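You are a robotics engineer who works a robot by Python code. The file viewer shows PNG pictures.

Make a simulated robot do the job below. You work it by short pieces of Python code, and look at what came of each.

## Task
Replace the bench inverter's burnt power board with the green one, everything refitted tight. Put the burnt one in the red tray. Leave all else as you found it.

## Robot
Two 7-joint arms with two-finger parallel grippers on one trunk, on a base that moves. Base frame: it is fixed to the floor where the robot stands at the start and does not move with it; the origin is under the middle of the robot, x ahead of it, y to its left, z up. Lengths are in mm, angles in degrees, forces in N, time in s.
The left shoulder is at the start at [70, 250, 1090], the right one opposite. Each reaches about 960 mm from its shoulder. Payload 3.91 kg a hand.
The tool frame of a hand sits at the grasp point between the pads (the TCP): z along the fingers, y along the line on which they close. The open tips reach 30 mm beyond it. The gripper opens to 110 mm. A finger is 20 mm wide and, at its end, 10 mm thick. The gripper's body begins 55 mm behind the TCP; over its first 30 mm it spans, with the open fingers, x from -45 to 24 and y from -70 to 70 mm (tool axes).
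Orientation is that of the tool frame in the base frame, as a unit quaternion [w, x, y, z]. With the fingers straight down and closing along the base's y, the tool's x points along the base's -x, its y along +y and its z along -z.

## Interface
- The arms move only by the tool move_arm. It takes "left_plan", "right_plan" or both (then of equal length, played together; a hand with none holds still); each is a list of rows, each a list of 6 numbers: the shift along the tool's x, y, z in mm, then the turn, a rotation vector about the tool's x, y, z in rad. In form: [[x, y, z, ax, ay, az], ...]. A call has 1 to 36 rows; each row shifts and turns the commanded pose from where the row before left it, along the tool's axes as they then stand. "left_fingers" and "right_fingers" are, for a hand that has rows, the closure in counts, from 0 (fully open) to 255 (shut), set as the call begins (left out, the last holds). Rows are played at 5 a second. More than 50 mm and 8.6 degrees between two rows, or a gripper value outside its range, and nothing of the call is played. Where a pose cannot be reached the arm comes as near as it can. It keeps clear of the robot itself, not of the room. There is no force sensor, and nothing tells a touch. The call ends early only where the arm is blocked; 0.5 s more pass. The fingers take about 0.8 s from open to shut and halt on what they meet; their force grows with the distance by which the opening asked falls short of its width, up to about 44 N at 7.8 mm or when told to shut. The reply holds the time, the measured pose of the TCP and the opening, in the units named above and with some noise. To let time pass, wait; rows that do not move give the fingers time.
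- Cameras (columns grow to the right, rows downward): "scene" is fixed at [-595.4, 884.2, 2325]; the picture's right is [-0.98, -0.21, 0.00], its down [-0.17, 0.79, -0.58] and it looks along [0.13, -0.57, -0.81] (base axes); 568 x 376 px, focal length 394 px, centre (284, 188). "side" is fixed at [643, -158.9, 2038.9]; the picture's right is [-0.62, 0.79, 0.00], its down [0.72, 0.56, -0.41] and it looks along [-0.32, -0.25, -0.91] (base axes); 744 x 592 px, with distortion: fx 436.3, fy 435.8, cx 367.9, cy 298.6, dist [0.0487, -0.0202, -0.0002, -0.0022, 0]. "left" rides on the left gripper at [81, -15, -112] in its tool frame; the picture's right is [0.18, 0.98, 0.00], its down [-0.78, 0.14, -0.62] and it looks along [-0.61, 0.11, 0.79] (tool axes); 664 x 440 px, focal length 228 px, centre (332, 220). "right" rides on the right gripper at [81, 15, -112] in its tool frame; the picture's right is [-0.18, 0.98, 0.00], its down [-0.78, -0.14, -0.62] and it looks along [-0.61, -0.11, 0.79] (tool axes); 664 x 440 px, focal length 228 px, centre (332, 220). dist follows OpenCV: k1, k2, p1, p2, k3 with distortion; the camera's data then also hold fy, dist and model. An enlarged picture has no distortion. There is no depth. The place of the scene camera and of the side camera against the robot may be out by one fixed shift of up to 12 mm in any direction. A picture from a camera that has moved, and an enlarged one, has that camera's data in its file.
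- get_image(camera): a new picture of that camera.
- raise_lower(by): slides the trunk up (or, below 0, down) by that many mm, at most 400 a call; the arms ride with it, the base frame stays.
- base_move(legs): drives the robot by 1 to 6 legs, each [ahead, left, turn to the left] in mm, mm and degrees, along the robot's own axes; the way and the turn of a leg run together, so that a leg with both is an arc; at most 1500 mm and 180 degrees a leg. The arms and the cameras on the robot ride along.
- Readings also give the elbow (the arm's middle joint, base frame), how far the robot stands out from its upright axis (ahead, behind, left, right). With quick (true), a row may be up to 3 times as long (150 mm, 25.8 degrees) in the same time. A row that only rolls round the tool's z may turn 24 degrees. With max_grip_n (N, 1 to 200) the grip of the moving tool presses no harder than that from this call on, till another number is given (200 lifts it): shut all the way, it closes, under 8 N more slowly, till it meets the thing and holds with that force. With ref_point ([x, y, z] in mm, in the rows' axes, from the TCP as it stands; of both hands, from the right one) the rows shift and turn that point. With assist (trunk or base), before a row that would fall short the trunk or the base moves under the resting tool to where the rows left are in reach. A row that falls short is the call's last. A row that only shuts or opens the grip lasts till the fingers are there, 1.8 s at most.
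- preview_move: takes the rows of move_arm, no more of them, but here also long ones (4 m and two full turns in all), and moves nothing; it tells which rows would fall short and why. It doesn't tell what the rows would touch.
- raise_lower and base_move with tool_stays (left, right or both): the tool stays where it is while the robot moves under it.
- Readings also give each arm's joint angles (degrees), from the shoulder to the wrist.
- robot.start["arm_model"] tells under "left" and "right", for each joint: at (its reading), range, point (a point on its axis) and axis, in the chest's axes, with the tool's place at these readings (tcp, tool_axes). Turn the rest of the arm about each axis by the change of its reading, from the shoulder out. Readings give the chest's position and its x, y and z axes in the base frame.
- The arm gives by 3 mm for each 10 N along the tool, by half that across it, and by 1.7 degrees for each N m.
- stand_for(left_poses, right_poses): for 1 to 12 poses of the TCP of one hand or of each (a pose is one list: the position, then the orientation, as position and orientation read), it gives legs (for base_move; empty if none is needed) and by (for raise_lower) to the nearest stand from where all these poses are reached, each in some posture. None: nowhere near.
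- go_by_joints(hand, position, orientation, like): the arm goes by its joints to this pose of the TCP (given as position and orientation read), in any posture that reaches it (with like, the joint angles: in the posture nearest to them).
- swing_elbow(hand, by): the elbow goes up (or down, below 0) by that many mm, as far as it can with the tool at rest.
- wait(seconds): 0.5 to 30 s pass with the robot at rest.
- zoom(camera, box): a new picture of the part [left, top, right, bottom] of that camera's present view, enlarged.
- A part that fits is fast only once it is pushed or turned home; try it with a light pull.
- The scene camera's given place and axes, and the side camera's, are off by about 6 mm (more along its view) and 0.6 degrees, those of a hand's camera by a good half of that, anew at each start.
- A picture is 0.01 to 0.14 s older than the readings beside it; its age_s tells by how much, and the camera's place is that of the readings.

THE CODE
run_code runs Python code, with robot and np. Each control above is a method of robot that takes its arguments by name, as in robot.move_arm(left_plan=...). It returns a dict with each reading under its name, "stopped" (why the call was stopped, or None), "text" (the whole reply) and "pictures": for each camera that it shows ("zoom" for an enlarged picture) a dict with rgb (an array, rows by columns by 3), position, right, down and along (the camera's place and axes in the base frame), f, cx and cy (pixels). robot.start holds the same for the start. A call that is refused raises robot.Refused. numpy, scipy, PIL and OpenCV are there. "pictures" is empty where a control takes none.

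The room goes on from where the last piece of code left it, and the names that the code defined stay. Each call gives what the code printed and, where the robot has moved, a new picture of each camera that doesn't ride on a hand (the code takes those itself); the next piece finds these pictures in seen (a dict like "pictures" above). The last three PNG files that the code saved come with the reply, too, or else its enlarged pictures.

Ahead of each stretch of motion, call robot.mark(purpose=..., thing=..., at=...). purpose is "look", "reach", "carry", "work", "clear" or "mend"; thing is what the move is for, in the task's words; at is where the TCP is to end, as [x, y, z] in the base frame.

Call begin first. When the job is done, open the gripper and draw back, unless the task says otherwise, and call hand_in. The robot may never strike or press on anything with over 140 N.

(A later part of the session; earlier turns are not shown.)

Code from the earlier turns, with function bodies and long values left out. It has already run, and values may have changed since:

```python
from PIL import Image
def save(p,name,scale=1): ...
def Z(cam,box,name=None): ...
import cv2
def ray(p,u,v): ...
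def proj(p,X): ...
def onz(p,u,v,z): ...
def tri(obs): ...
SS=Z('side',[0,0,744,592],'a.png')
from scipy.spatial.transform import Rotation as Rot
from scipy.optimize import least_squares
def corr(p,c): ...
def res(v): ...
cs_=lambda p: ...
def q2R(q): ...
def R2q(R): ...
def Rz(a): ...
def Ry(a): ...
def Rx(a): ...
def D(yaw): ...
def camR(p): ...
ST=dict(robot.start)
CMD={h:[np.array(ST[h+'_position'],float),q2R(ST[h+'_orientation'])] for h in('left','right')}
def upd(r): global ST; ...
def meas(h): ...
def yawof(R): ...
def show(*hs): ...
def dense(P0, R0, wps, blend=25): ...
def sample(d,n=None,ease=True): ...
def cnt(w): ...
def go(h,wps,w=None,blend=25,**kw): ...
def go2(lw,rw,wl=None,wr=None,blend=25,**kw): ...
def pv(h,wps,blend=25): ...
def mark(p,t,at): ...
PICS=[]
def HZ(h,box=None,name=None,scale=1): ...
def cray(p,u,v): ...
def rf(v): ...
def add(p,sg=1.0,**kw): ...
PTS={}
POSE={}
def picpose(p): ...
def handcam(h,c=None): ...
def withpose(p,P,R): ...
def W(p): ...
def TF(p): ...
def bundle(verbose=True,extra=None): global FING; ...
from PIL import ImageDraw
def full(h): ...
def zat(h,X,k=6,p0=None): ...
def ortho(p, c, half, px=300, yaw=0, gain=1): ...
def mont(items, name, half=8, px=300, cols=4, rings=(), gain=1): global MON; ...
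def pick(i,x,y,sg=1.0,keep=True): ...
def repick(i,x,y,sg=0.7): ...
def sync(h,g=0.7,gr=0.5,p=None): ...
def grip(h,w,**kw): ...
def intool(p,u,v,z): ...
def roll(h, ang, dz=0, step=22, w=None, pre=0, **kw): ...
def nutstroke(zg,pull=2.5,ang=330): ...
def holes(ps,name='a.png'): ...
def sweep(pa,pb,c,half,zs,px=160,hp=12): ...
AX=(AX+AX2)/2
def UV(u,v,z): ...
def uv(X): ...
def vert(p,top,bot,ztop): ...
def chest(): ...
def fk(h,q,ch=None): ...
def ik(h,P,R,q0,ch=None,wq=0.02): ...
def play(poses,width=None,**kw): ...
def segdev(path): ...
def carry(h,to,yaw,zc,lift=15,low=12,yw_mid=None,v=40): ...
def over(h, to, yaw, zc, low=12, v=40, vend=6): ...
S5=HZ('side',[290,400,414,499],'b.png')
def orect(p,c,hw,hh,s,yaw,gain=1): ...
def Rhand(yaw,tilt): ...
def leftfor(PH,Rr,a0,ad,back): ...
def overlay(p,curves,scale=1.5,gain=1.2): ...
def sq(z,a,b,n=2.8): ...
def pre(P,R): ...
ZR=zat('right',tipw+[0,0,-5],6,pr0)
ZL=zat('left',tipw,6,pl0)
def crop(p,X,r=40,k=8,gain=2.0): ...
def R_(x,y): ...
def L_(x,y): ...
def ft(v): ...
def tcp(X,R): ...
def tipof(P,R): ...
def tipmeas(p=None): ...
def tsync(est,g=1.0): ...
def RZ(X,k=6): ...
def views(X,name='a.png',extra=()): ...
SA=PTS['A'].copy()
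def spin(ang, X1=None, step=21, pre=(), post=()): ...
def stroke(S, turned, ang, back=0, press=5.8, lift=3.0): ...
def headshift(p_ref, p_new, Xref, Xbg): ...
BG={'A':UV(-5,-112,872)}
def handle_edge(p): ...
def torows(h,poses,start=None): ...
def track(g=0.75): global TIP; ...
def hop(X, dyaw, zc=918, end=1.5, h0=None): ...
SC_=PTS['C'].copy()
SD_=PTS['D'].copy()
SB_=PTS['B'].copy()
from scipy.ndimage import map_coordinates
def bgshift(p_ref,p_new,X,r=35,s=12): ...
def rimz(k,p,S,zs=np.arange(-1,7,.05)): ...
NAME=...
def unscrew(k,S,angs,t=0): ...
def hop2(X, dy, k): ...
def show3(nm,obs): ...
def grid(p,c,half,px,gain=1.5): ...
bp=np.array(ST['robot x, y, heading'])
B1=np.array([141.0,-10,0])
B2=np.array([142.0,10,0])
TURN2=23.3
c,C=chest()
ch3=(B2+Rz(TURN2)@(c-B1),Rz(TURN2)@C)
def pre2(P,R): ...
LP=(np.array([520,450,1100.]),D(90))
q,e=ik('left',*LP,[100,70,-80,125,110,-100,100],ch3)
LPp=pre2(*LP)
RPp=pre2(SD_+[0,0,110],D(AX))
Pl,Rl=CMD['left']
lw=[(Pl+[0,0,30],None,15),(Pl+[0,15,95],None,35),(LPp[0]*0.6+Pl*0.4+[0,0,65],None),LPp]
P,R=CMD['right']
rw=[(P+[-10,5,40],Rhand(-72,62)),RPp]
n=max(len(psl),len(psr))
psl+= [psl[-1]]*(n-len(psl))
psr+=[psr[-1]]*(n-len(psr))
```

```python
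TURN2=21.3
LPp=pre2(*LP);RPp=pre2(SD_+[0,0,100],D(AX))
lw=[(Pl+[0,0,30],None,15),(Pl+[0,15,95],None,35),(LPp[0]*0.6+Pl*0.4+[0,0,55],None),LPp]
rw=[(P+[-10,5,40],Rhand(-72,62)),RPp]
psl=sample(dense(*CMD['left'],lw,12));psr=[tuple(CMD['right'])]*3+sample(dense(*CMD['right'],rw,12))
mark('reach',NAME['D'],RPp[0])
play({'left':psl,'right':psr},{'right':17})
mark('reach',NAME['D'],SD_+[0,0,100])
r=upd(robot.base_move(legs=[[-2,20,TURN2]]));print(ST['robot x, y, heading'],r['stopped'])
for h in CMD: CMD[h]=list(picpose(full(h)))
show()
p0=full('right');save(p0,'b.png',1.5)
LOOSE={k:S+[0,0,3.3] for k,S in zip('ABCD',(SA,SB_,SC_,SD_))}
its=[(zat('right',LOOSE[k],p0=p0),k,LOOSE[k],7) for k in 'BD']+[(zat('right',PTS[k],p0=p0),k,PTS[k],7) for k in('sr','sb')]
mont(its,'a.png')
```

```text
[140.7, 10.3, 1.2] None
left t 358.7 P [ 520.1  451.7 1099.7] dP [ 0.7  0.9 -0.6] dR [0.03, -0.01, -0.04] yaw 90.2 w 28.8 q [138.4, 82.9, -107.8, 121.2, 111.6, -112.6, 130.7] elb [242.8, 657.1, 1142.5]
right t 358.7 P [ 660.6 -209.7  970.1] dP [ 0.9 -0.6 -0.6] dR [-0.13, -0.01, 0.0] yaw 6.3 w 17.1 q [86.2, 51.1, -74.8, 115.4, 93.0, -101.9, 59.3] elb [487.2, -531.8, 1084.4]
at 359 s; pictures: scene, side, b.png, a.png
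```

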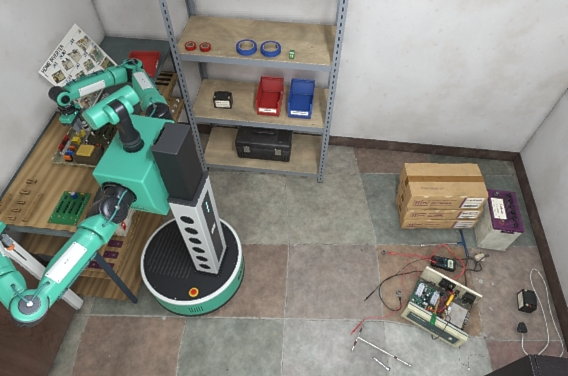

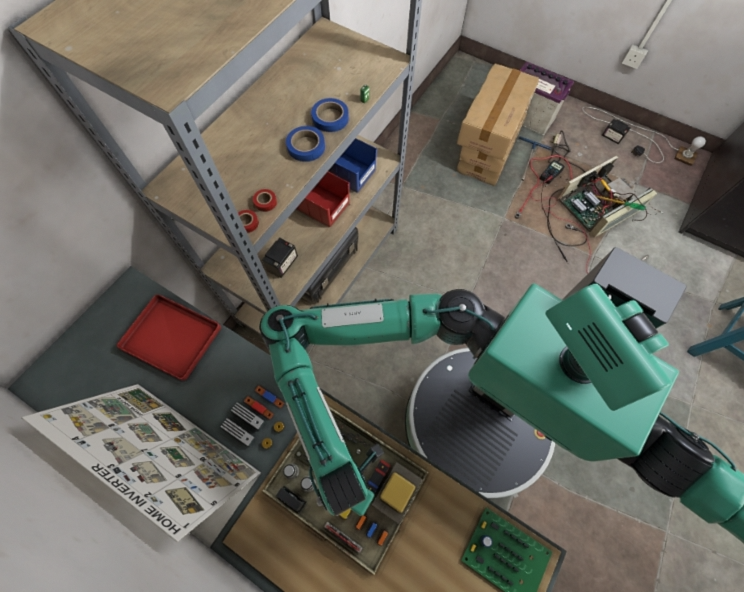

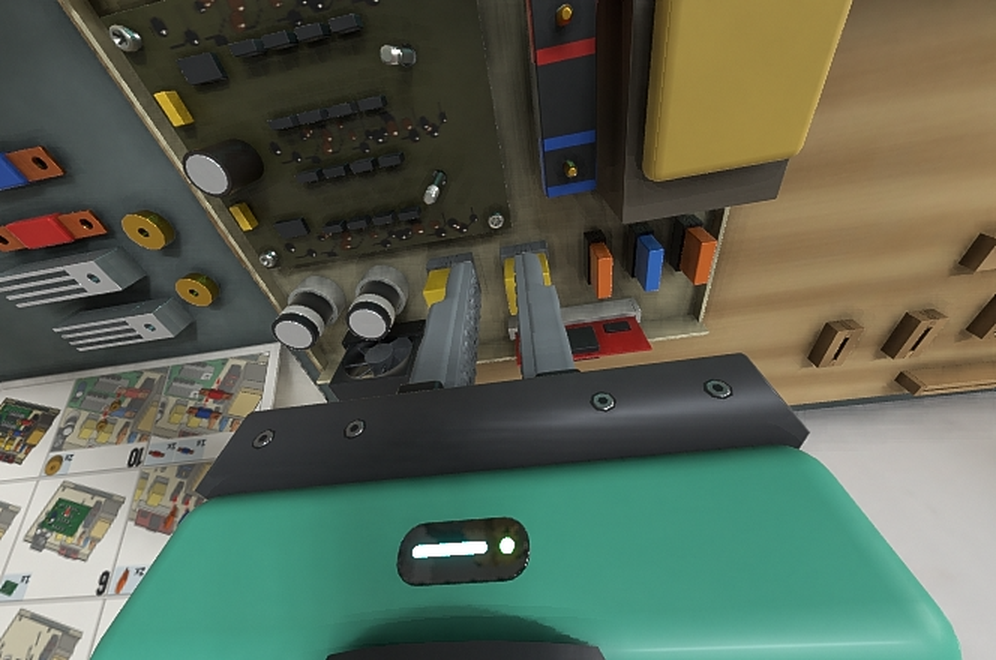

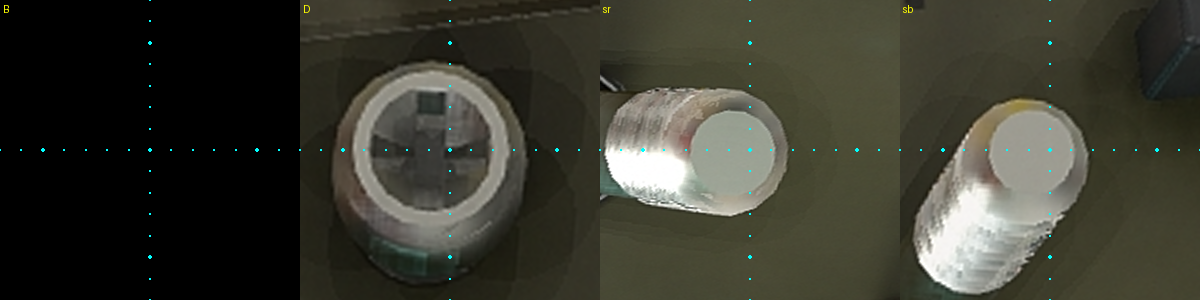

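```python
CMD['right'][0]+=[0,-0.85,0]
ZB=[280,150,391,224]
tg=np.r_[SD_[:2],899.0]
mark('reach',NAME['D'],tg)
go('right',[(tg+[0,0,16],D(AX),22),(tg,D(AX),7)],blend=3);show('right')
def headview(name='a.png',z=24.3):
    p=HZ('right',ZB);q=TF(p);t=np.linspace(0,2*np.pi,50)
    im=Image.fromarray(np.clip(p['rgb']*1.4,0,255).astype(np.uint8)).crop((190,130,440,330)).resize((1000,800),Image.BICUBIC);dr=ImageDraw.Draw(im)
    for r in(3.6,):
        c=(proj(q,np.stack([r*np.cos(t),r*np.sin(t),0*t+z],1))-[190,130])*4
        for x,y in c: dr.ellipse([x-1,y-1,x+1,y+1],fill=(0,255,255))
    im.resize((750,600),Image.LANCZOS).save(name);return p
def rimtool(p,z,rng=4):
    # rim centre in the tool frame for an assumed depth z
    q=TF(p);g=p['rgb'].astype(np.float32).mean(2);t=np.linspace(0,2*np.pi,72,endpoint=False);ci=np.stack([np.cos(t),np.sin(t),0*t],1);best=(-1,)
    for x in np.arange(-rng,rng+.01,.15):
        for y in np.arange(-rng,rng+.01,.15):
            f=lambda r:(lambda a:map_coordinates(g,[a[:,1]-.5,a[:,0]-.5],order=1))(proj(q,np.array([x,y,z])+ci*r))
            sc=np.sqrt(np.abs(f(3.1)-f(2.7))).mean()+.7*np.sqrt(np.abs(f(3.4)-f(3.8))).mean()
            if sc>best[0]: best=(sc,x,y)
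    return np.array([best[1],best[2],z]),round(float(best[0]),1)
p=headview();print(picpose(p)[0]-tg,rimtool(p,24.3))
```

```text
right t 361.0 P [ 658.1 -209.9  898. ] dP [-0.4  0.6 -1. ] dR [0.11, 0.01, 0.18] yaw 6.3 w 17.1 q [79.3, 51.9, -77.8, 116.5, 85.7, -96.0, 58.6] elb [481.7, -536.6, 1049.6]
[-0.5  0.5 -0.7] (array([-0.9, -0.4, 24.3]), 13.8)
at 361 s; pictures: scene, side, a.png
```

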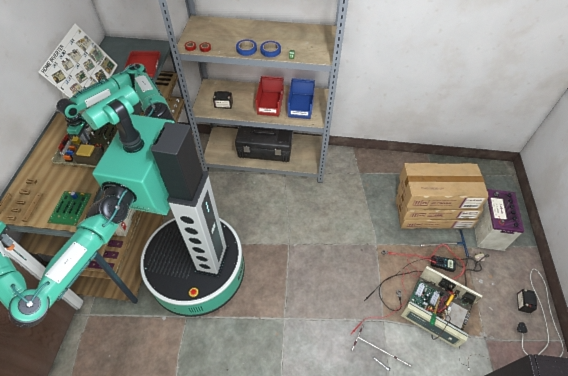

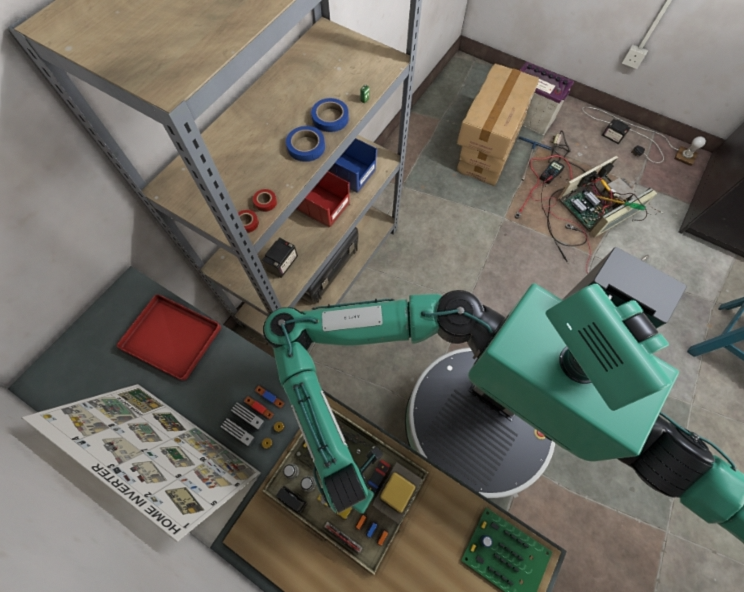

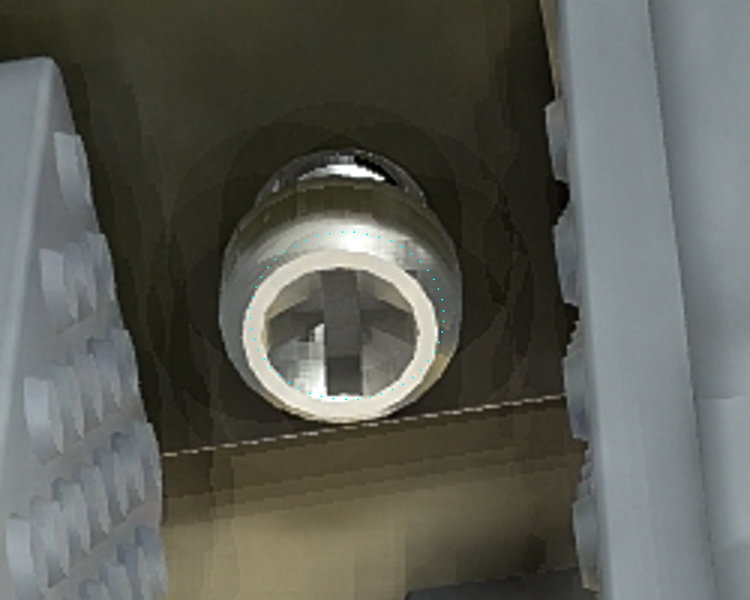

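```python
grip('right',0,max_grip_n=20);print(ST['right_gripper_width'])
p=headview('a.png');print(rimtool(p,23.3))
P=CMD['right'][0]
mark('carry',NAME['D'],P+[0,0,18])
go('right',[(P+[0,0,18],None,6)]);show('right')
p=headview('b.png');print(rimtool(p,23.3))
Ls=HZ('scene',[60,110,154,172],'c.png')
```

```text
8.1
(array([ 1.1,  0. , 23.3]), 7.7)
right t 363.0 P [ 658.5 -210.7  917.7] dP [-0.  -0.2  0.7] dR [-0.01, 0.11, 0.18] yaw 6.3 w 8.0 q [80.7, 51.7, -76.6, 116.3, 87.5, -97.9, 58.8] elb [480.0, -534.1, 1057.2]
(array([ 1.2,  0. , 23.3]), 7.4)
at 363 s; pictures: scene, side, a.png, b.png, c.png
```

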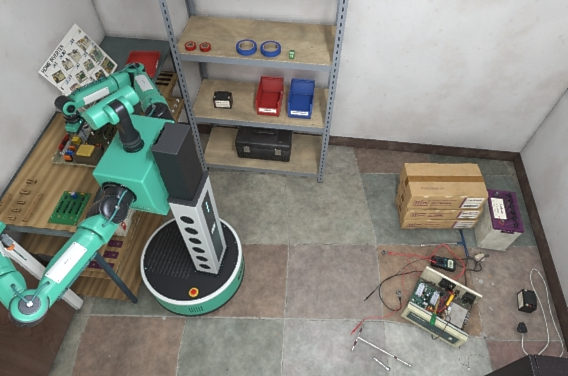

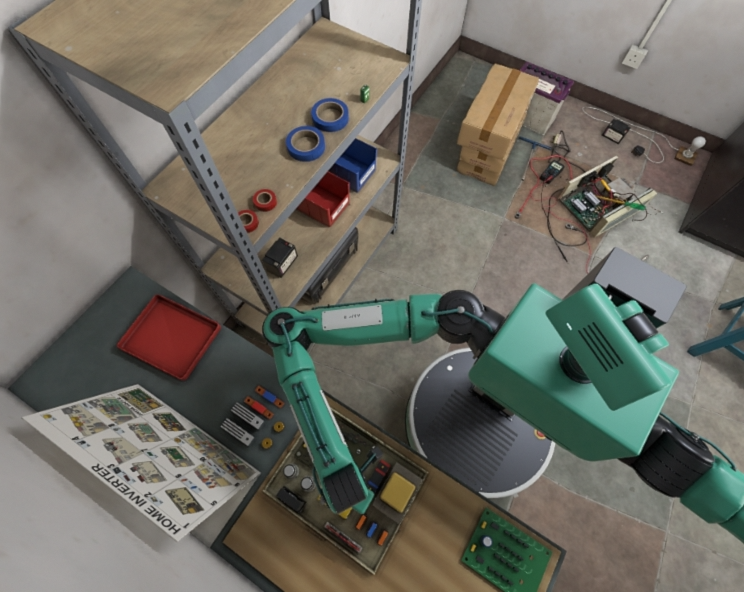

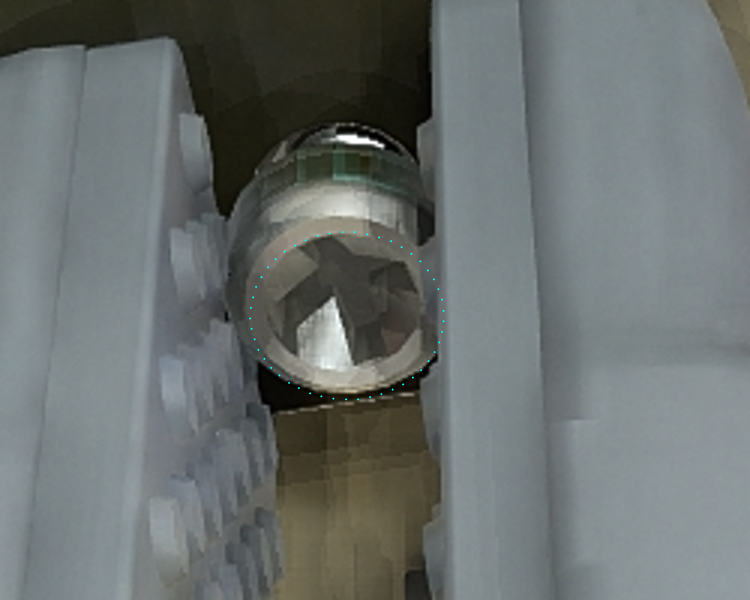

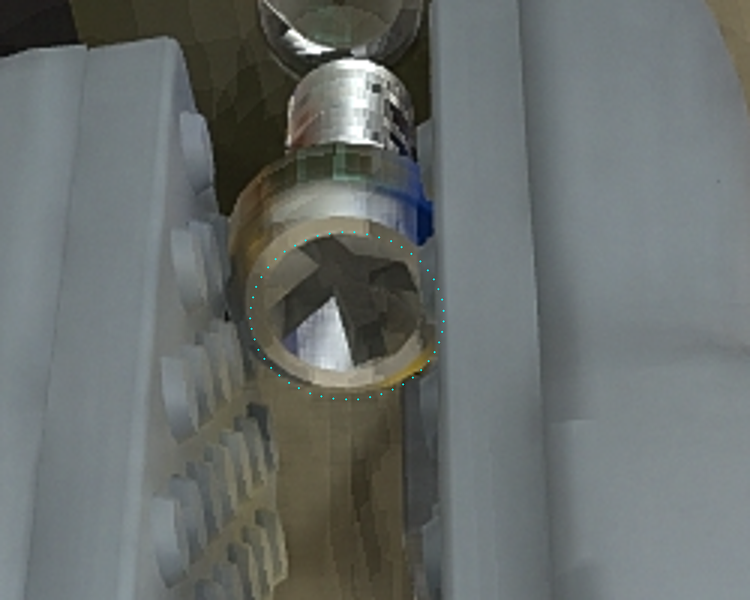

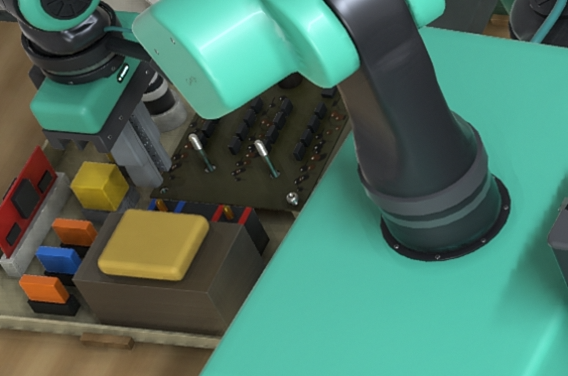

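```python
q=TF(p)
for L in(11,12,13,14,15,16,17):
    X=onz(q,190+352/3,130+58/3,23.3+L);print(L,X-[2.5,0,0])
print(onz(q,190+345/3,130+142/3,23.3+4.7)-[4.5,0,0])
```

```text
11 [ 2.9  1.1 34.3]
12 [ 2.4  1.  35.3]
13 [ 1.9  0.9 36.3]
14 [ 1.3  0.8 37.3]
15 [ 0.8  0.7 38.3]
16 [ 0.3  0.6 39.3]
17 [-0.2  0.5 40.3]
[ 0.7  0.8 28. ]
at 363 s; pictures: none, as the robot has not moved
```

```python
for k,v in(('k2',40),('k3',80),('k4',120)): PTS[k]=PTS['k1']+Rz(AX)@[0,v,0] if k=='k4' else PTS[k]
print([uv(PTS[k]) for k in('k1','k2','k3','k4')])
ST_=np.array([0.9,0.5,38.0])
def stcp(X,R=None): 
    R=D(AX) if R is None else R
    return np.array(X,float)-R@ST_
sync('right',0.5)
tg=stcp(PTS['k4']+[0,0,5])
wp=over('right',tg,AX,958,low=8,v=45,vend=6);pv('right',wp,12)
mark('carry',NAME['D'],tg)
go('right',wp,blend=12);show('right')
def holeview(X,name='a.png',r=3.1):
    p=HZ('right',ZB);q=TF(p);t=np.linspace(0,2*np.pi,40);ci=np.stack([np.cos(t),np.sin(t),0*t],1)
    box=(190,30,440,300);im=Image.fromarray(np.clip(p['rgb']*1.4,0,255).astype(np.uint8)).crop(box).resize((750,810),Image.BICUBIC);dr=ImageDraw.Draw(im)
    for c,col in((proj(W(p),X+ci*r),(255,0,255)),(proj(q,ST_+ci*2.5),(0,255,255))):
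        for x,y in (c-box[:2])*3: dr.ellipse([x-1,y-1,x+1,y+1],fill=col)
    im.save(name);return p
p=holeview(PTS['k4']);p0=full('right')
mont([(zat('right',PTS[k],p0=p0),k,PTS[k],7) for k in('k1','k2','k3','k4')],'b.png')
print(tipw:=picpose(p)[0]+picpose(p)[1]@ST_-PTS['k4'])
```

```text
[array([170.7, 366.8, 862.5]), array([170.6, 406.8, 862.5]), array([170.6, 446.6, 862.5]), array([170.7, 486.8, 862.5])]
every row is in reach
right t 367.1 P [699.  256.  904.9] dP [ 2.4  1.5 -0.6] dR [-0.01, 0.11, 0.18] yaw 6.3 w 8.0 q [85.8, -15.9, -83.7, 60.1, 82.7, -94.2, 70.5] elb [591.0, -103.6, 1073.8]
[1.3 0.9 4.2]
at 367 s; pictures: scene, side, a.png, b.png
```

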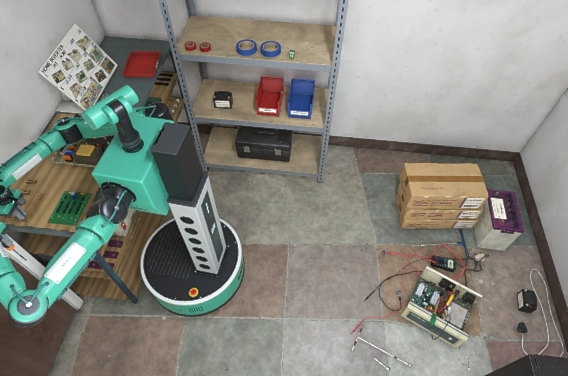

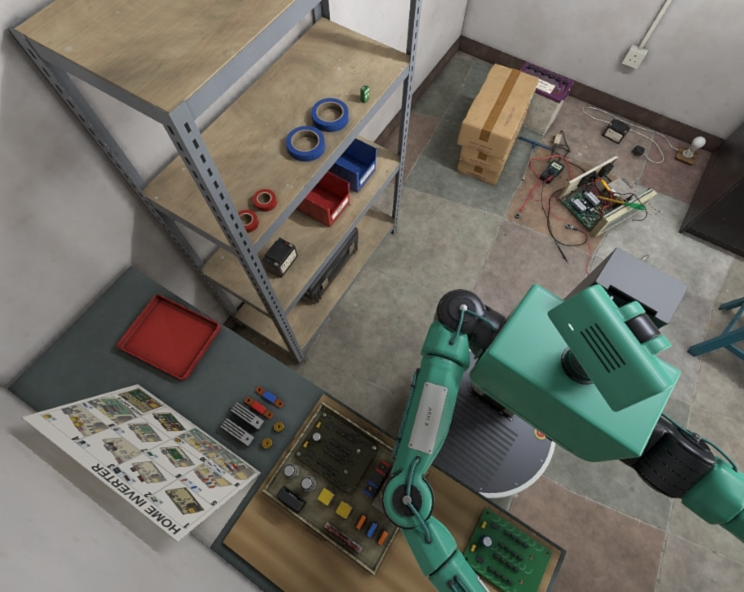

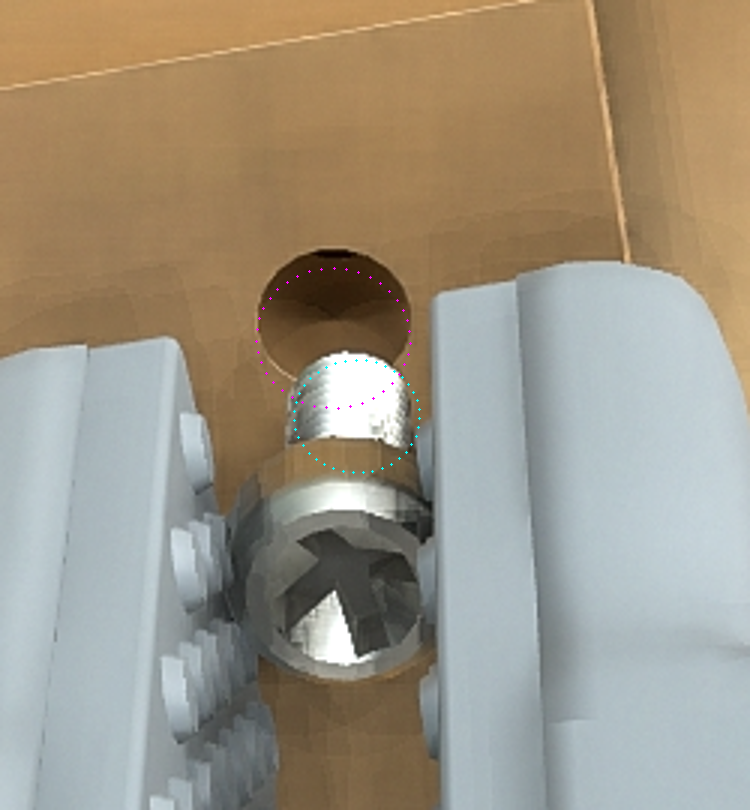

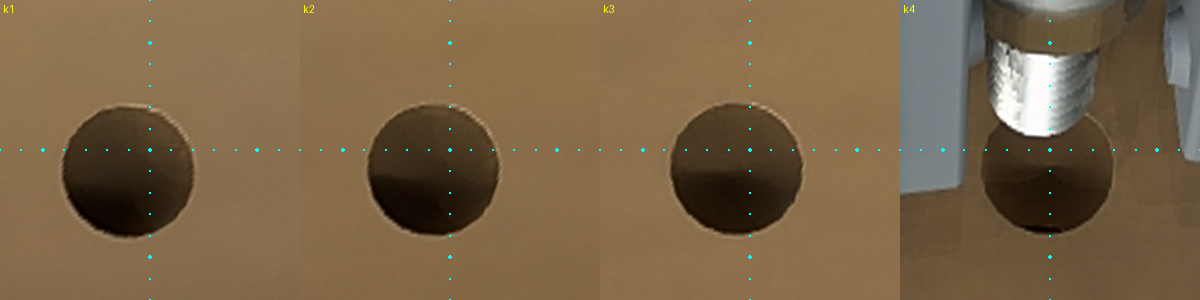

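```python
for i,xy in enumerate([(129,170),(434,168),(737,168),(1047,168)]): pick(i,*xy,sg=0.7)
bundle(False)
for k in('k1','k2','k3','k4','A','D','sr'): print(k,PTS[k],uv(PTS[k]))
ST_=np.array([1.1,0.2,38.0])
Pm,Rm=POSE[('right',p0['t'])];e=Pm+Rm@ST_-PTS['k4'];print(e)
P,R=CMD['right']
tg=P-[e[0],e[1],e[2]-1.2]
go('right',[(tg,None,2.5)]);show('right')
p=holeview(PTS['k4'])
print(picpose(p)[0]+picpose(p)[1]@ST_-PTS['k4'])
```

```text
k1 [708.4 135.8 862.1] [170.6 367.  862.1]
k2 [704.1 175.5 862.2] [170.6 407.  862.2]
k3 [699.8 215.1 862.1] [170.5 446.9 862.1]
k4 [695.4 254.8 862.2] [170.5 486.8 862.2]
A [ 563.5 -374.   871.8] [ -27.8 -124.3  871.8]
D [ 658.5 -210.5  871.7] [ 84.1  28.1 871.7]
sr [ 577.8 -247.4  906.1] [ -0.1  -0.  906.1]
[1.7 0.5 4.8]
right t 368.1 P [696.8 254.9 902.7] dP [1.9 0.9 0.8] dR [-0.01, 0.11, 0.18] yaw 6.3 w 8.0 q [85.5, -15.6, -83.9, 60.8, 82.5, -94.1, 70.9] elb [589.8, -102.2, 1068.9]
[-0.1 -0.1  2.8]
at 368 s; pictures: scene, side, a.png
```

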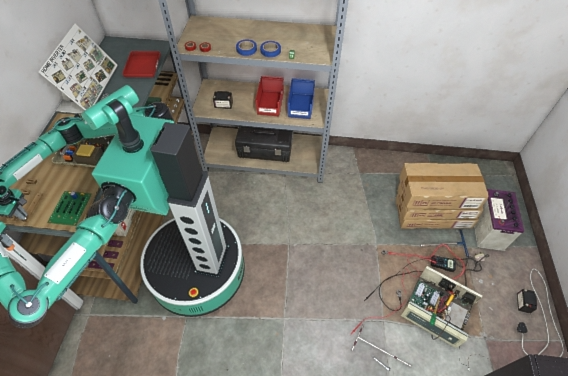

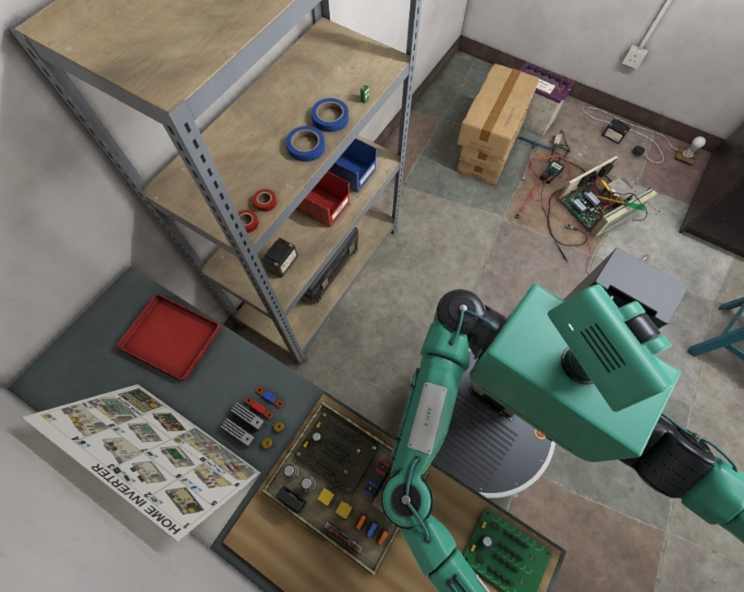

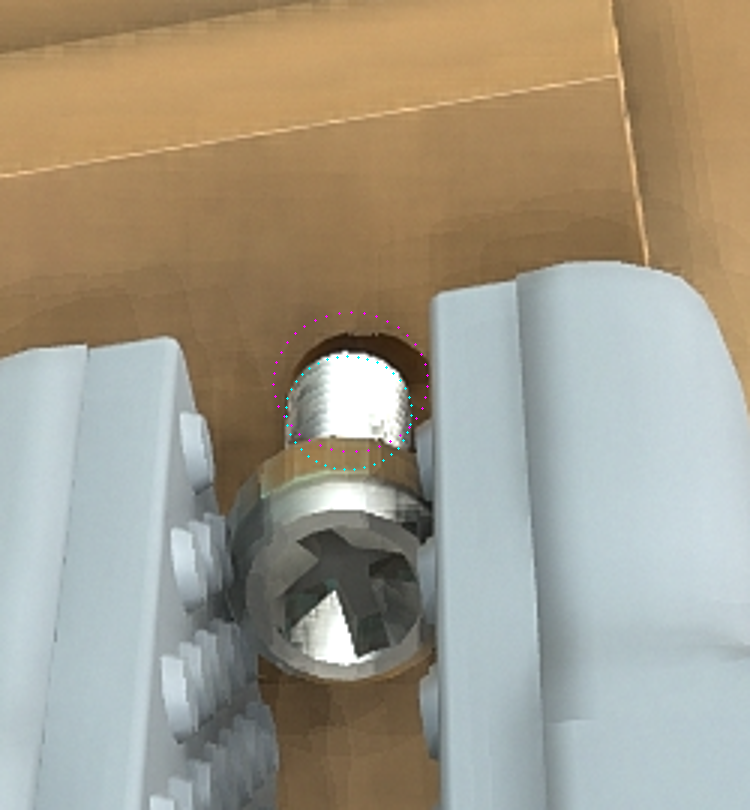

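```python
def circ(p,X,r,rng=3.0,dr=.25,w=None,mask=None,sign=0):
    w=w or W(p);g=cv2.GaussianBlur(p['rgb'].astype(np.float32),(0,0),.6);t=np.linspace(0,2*np.pi,64,endpoint=False);ci=np.stack([np.cos(t),np.sin(t),0*t],1)
    if mask is not None: ci=ci[mask(t)]
    c=np.array(X,float)
    for step,R_ in((.3,rng),(.05,.35)):
        a=np.arange(-R_,R_+1e-6,step);G=np.stack(np.meshgrid(a,a,[0]),-1).reshape(-1,3)+c
        def f(rr):
            q=proj(w,(G[:,None]+ci*rr).reshape(-1,3));return np.stack([map_coordinates(g[...,j],[q[:,1]-.5,q[:,0]-.5],order=1) for j in range(3)],-1).reshape(len(G),-1,3)
        d=f(r+dr)-f(r-dr)
        sc=(np.sqrt(np.linalg.norm(d,axis=2)) if not sign else np.sign(d.sum(2)*sign)*np.sqrt(np.linalg.norm(d,axis=2))).mean(1);c=G[sc.argmax()]
    return c,float(sc.max())
def locate(h,feats,p0=None,name=None,thr=2.5):
    # feats: (label, point, radius, sign); refines this moment's hand pose
    p0=p0 or full(h);POSE.pop((h,p0['t']),None);P0,R0=picpose(p0);obs=[];its=[]
    for k,X,r,sg in feats:
        u,v=proj(W(p0),X)
        if not(6<u<658 and 6<v<434): continue
        p=zat(h,X,6,p0);c,sc=circ(p,X,r,sign=sg)
        if sc>thr: obs.append((p,X,proj(W(p),c),k));its.append((p,k,c,7))
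    a,B=handcam(h)
    def f(v):
        R=Rot.from_rotvec(v[3:]).as_matrix()@R0
        return np.concatenate([(proj(withpose(p,P0+v[:3]+R@a,R@B),X)-uv_)/.7 for p,X,uv_,k in obs]+[v[:3]/1.0,v[3:]/.0015])
    s=least_squares(f,np.zeros(6),loss='soft_l1',f_scale=2)
    if name and its: mont(its,name,px=200,cols=6)
    POSE[(h,p0['t'])]=(P0+s.x[:3],Rot.from_rotvec(s.x[3:]).as_matrix()@R0)
    print('loc',[o[3] for o in obs],s.x[:3],np.degrees(s.x[3:]).round(2).tolist(),'res',(s.fun[:-6]*.7).round(1).tolist())
    return POSE[(h,p0['t'])]
RACK=lambda ks:[(k,PTS[k],3.08,1) for k in ks]
Pm,Rm=locate('right',RACK(['k1','k2','k3']),name='a.png');print(Pm+Rm@ST_-PTS['k4'])
```

```text
loc ['k1', 'k2', 'k3'] [-0.2 -0.5 -1. ] [0.0, 0.0, 0.04] res [0.2, 0.2, -0.2, -0.1, -0.1, -0.1]
[-0.3 -0.5  1.9]
at 368 s; pictures: a.png
```

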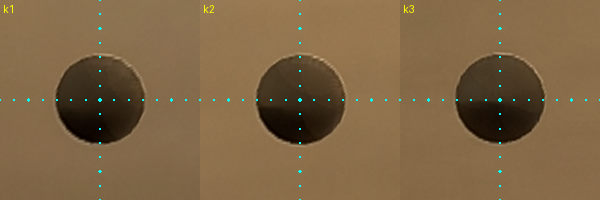

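```python
P,R=CMD['right']
go('right',[(P+[0.3,0.5,-1.2],None,1.5),(P+[0.3,0.5,-9.2],None,4)],blend=0);show('right')
p=holeview(PTS['k4'],'a.png')
Pm,Rm=locate('right',RACK(['k1','k2','k3']));print(Pm+Rm@ST_-PTS['k4'])
```

```text
right t 369.4 P [696.3 254.8 893.2] dP [1.1 0.3 0.5] dR [-0.01, 0.11, 0.18] yaw 6.3 w 8.0 q [84.6, -15.6, -84.3, 60.7, 81.9, -93.4, 70.8] elb [590.5, -103.9, 1063.8]
loc ['k1', 'k2', 'k3'] [-0.3 -0.3 -0.7] [0.01, 0.0, 0.0] res [0.2, 0.0, -0.2, -0.1, 0.0, 0.0]
[-0.3 -0.4 -8.2]
at 369 s; pictures: scene, side, a.png
```

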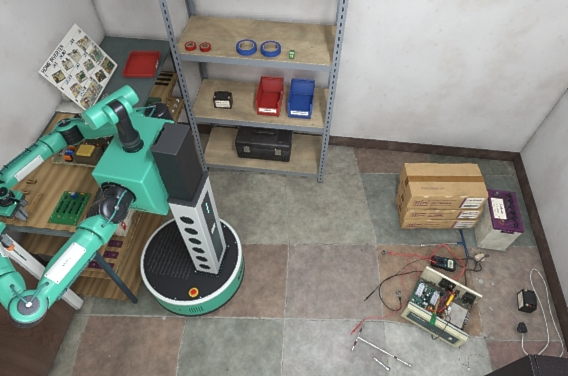

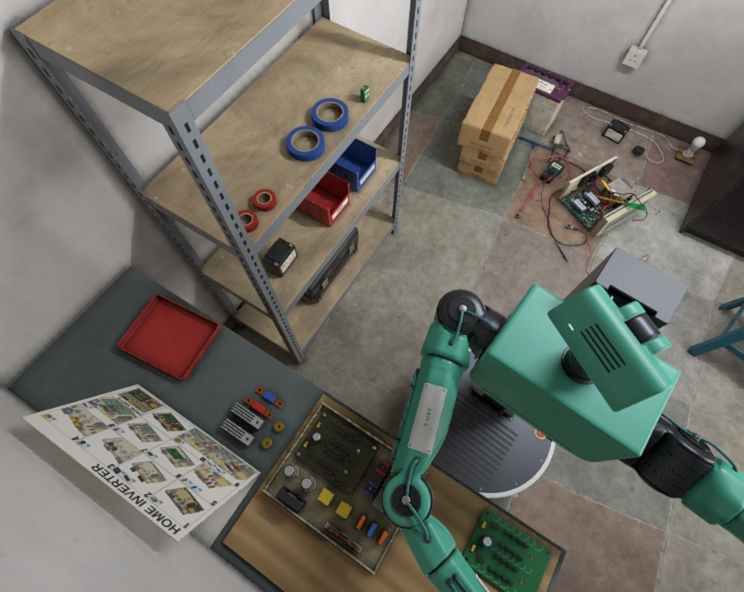

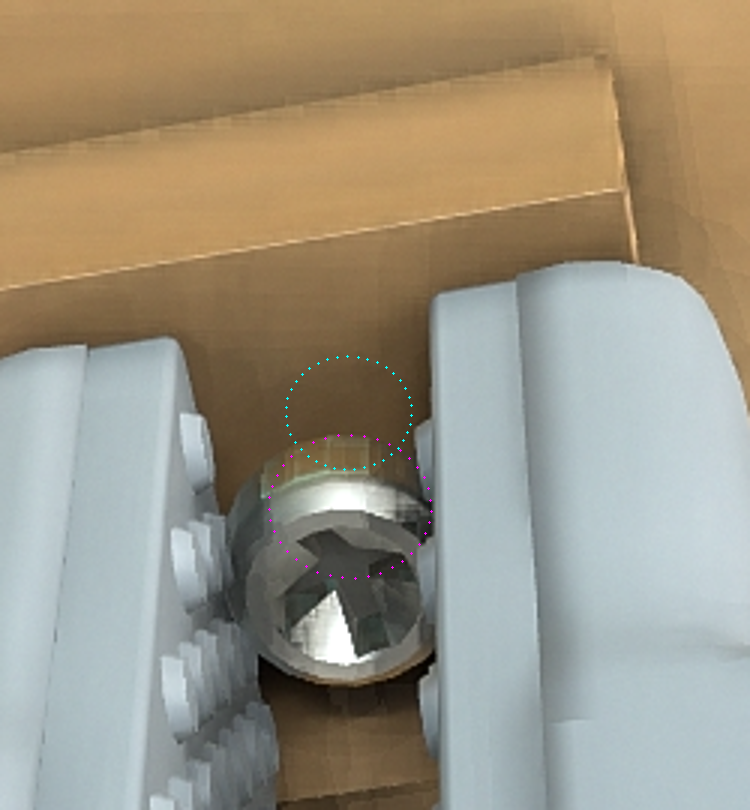

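```python
mark('clear',NAME['D'],CMD['right'][0]+[0,0,40])
grip('right',17)
p=headview('b.png');print('in rack',rimtool(p,25))
def pickscrew(k,S,off=(0,0,0),zc=962):
    tg=np.r_[S[:2],899.3]+off
    P=CMD['right'][0]
    mark('reach',NAME[k],tg)
    go('right',[(P+[0,0,12],None,12)]+over('right',tg,AX,zc,low=14,v=45,vend=6),blend=10);show('right')
    p=headview('a.png');r=rimtool(p,23.8);print(picpose(p)[0]-tg,r);return r[0]
r_=pickscrew('B',SB_,zc=985)
```

```text
in rack (array([ 1.7,  0.3, 25. ]), 12.1)
right t 374.6 P [ 546.2 -221.8  898.3] dP [-0.8  0.7 -1. ] dR [-0.01, 0.23, -0.28] yaw 5.8 w 16.8 q [82.6, 61.2, -82.0, 135.6, 88.6, -93.6, 69.6] elb [432.9, -573.3, 1067.3]
[-0.6  0.3 -0.2] (array([ 0. , -0.1, 23.8]), 12.9)
at 375 s; pictures: scene, side, b.png, a.png
```

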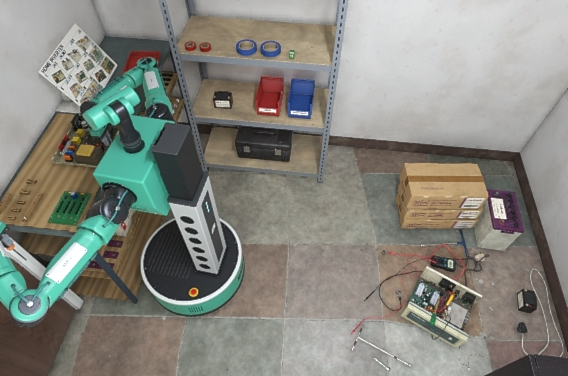

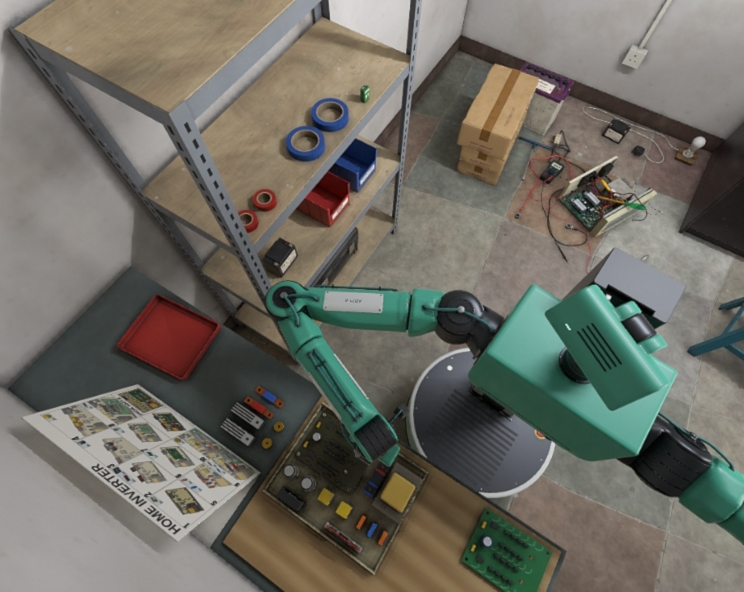

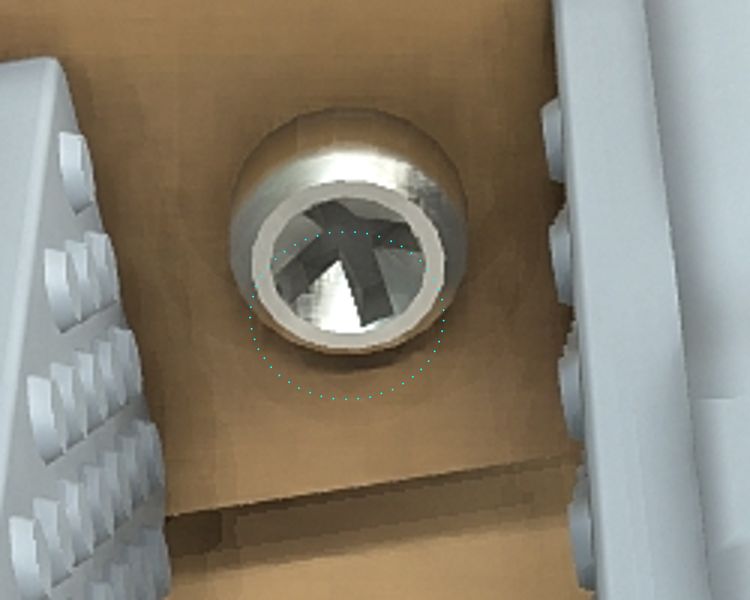

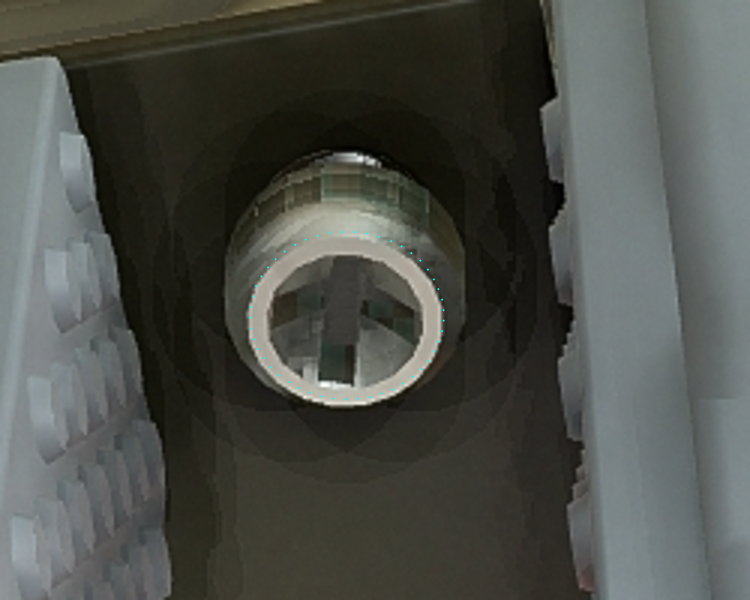

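```python
def shank(p,zr):
    rim=rimtool(p,zr)[0]
    c,sc=circ(p,rim+[0,0,14.7],2.45,rng=1.8,w=TF(p),mask=lambda t:np.cos(t)>0.35)
    return rim,c,round(sc,1)
def liftscrew(k,zr,to,zc):
    global ST_
    grip('right',0,max_grip_n=20);w=ST['right_gripper_width'];print('w',w)
    assert 7<w<9.5
    p=HZ('right',ZB);rim=rimtool(p,zr)[0];ST_=np.array([rim[0],0.2,zr+14.7])
    P=CMD['right'][0];tg=stcp(to)
    mark('carry',NAME[k],tg)
    go('right',[(P+[0,0,14],None,6)]+over('right',tg,AX,zc,low=8,v=45,vend=5),blend=7);show('right')
    p=HZ('right',ZB);rim2,c,sc=shank(p,zr);print('rim',rim,rim2,'shank',c,sc);ST_=c
def aim(X,feats):
    Pm,Rm=locate('right',feats);e=Pm+Rm@ST_-X;print('offset',e);holeview(X);return e
liftscrew('B',23.8,PTS['k3']+[-1.6,-0.8,4],988)
e=aim(PTS['k3'],RACK(['k1','k2']))
```

```text
w 8.2
right t 381.2 P [699.3 215.3 904.7] dP [1.5 1.2 0.1] dR [0.01, -0.11, -0.39] yaw 5.7 w 8.2 q [89.2, -9.1, -87.8, 68.9, 88.2, -91.7, 73.3] elb [606.7, -145.3, 1085.0]
rim [-0.4  0.  23.8] [-0.1  0.  23.8] shank [ 0.2  0.2 38.5] 14.5
loc ['k1', 'k2'] [ 0.1 -0.5 -0.4] [0.0, 0.0, 0.01] res [0.1, 0.0, -0.2, -0.0]
offset [-0.9 -0.7  3.5]
at 381 s; pictures: scene, side, a.png
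```

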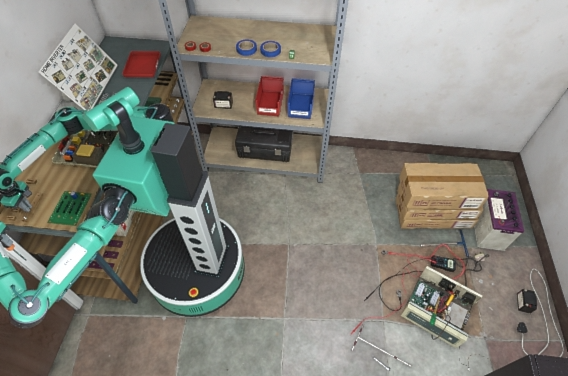

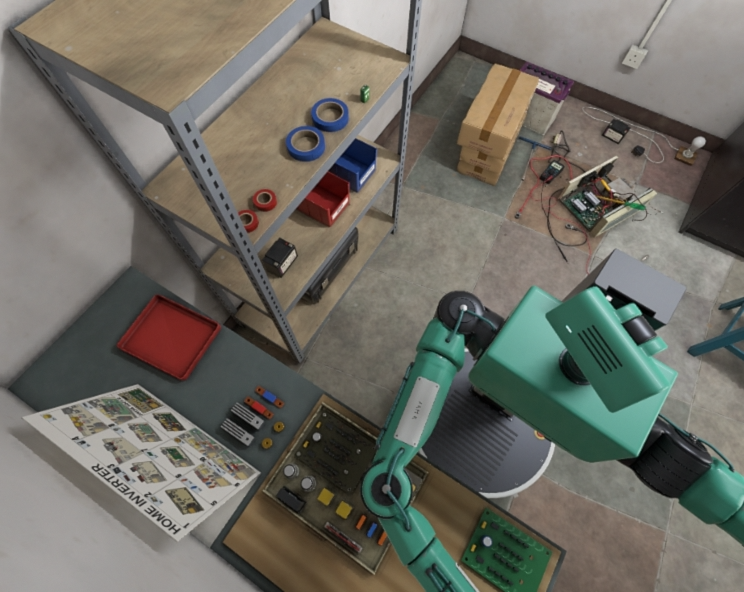

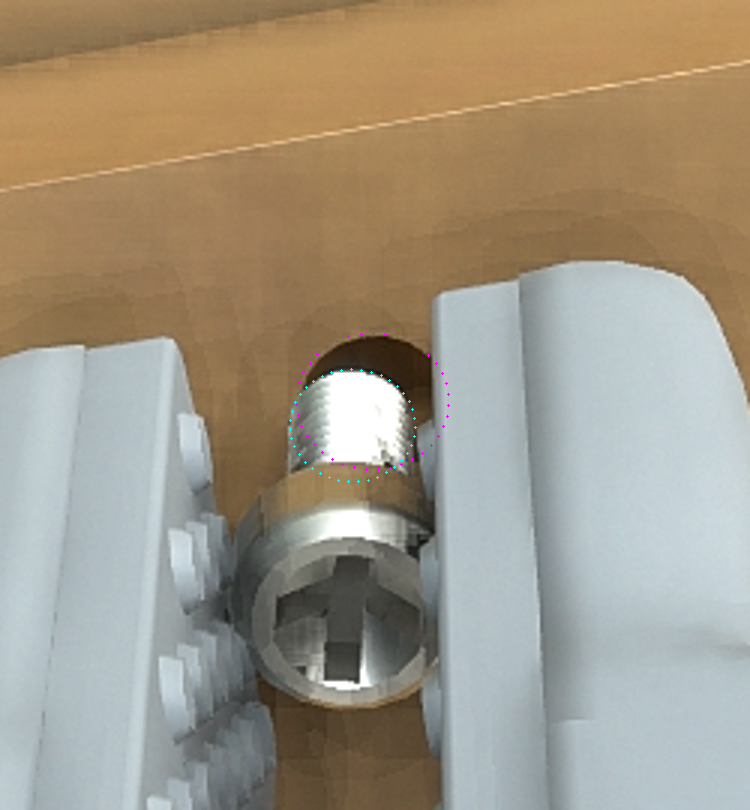

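```python
def insert(e,depth,bias=(0.3,0.3)):
    P,R=CMD['right'];d=np.array([-e[0]+bias[0],-e[1]+bias[1],0])
    a=max(e[2]-1.5,0.5)
    ps=[(P+d+[0,0,-a*.6],R),(P+d+[0,0,-a],R),(P+d+[0,0,-e[2]-.5],R)]
    n=int(np.ceil(depth/3))
    ps+=[(P+d+[0,0,-e[2]-depth*(i+1)/n],R) for i in range(n)]
    play({'right':ps});show('right')
insert(e,ST_[2]-30.6)
e=aim(PTS['k3'],RACK(['k1','k2']));print(rimtool(PICS[-1],23.8))
```

```text
right t 382.9 P [700.6 215.6 893.2] dP [ 1.6  0.5 -0. ] dR [0.01, -0.11, -0.39] yaw 5.7 w 8.2 q [88.7, -9.3, -89.0, 68.3, 88.0, -90.5, 73.1] elb [602.5, -148.2, 1083.0]
loc ['k1', 'k2'] [-0.1 -0.3 -0.2] [-0.01, 0.0, 0.01] res [0.1, 0.1, -0.1, -0.2]
offset [ 0.3  0.  -7.6]
(array([-0.1,  0. , 23.8]), 9.5)
at 383 s; pictures: scene, side, a.png
```

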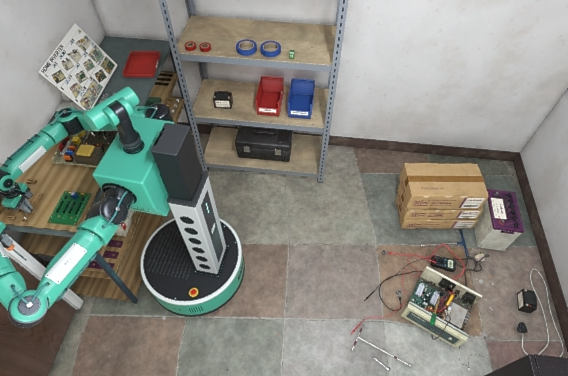

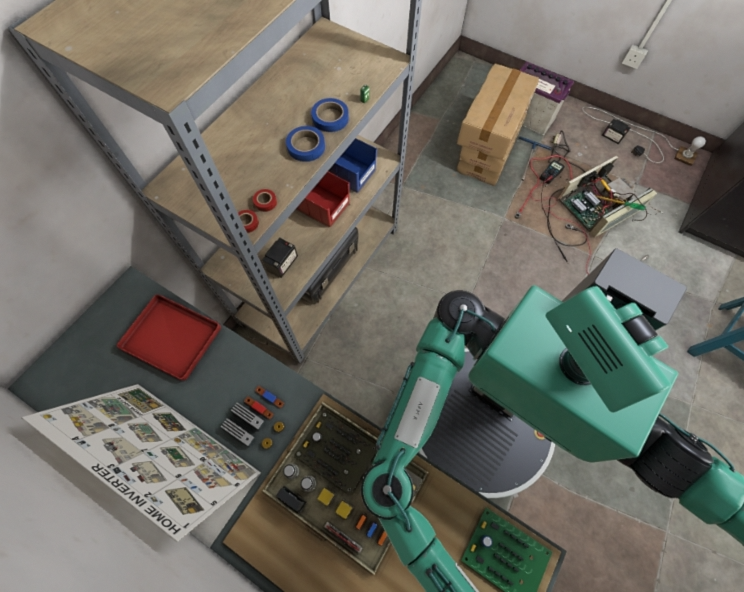

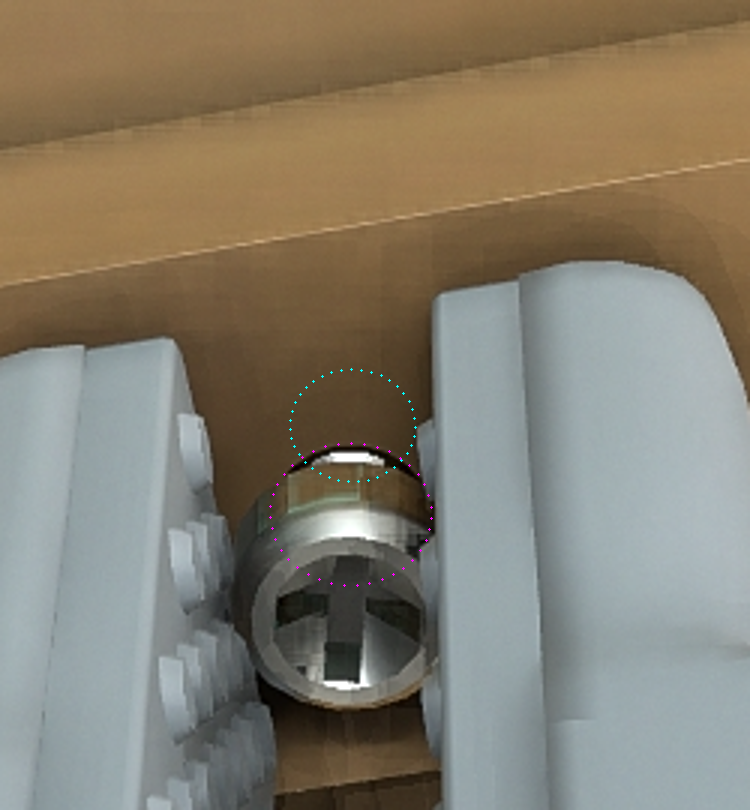

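```python
mark('clear',NAME['B'],CMD['right'][0]+[0,0,40])
grip('right',16)
p=headview('b.png');print('in rack',rimtool(p,25))
r_=pickscrew('C',SC_,off=Rz(AX)@[1.5,0,0],zc=968)
```

```text
in rack (array([ 0.9,  0.5, 25. ]), 13.4)
right t 388.5 P [ 676.9 -361.6  899.3] dP [ 0.6  0.1 -0. ] dR [-0.11, -0.12, -0.39] yaw 5.7 w 16.1 q [85.5, 68.4, -84.2, 110.3, 88.8, -92.0, 37.3] elb [390.1, -599.0, 1081.4]
[-0.   0.   0.9] (array([ 1.5,  0.3, 23.8]), 11.0)
at 389 s; pictures: scene, side, b.png, a.png
```

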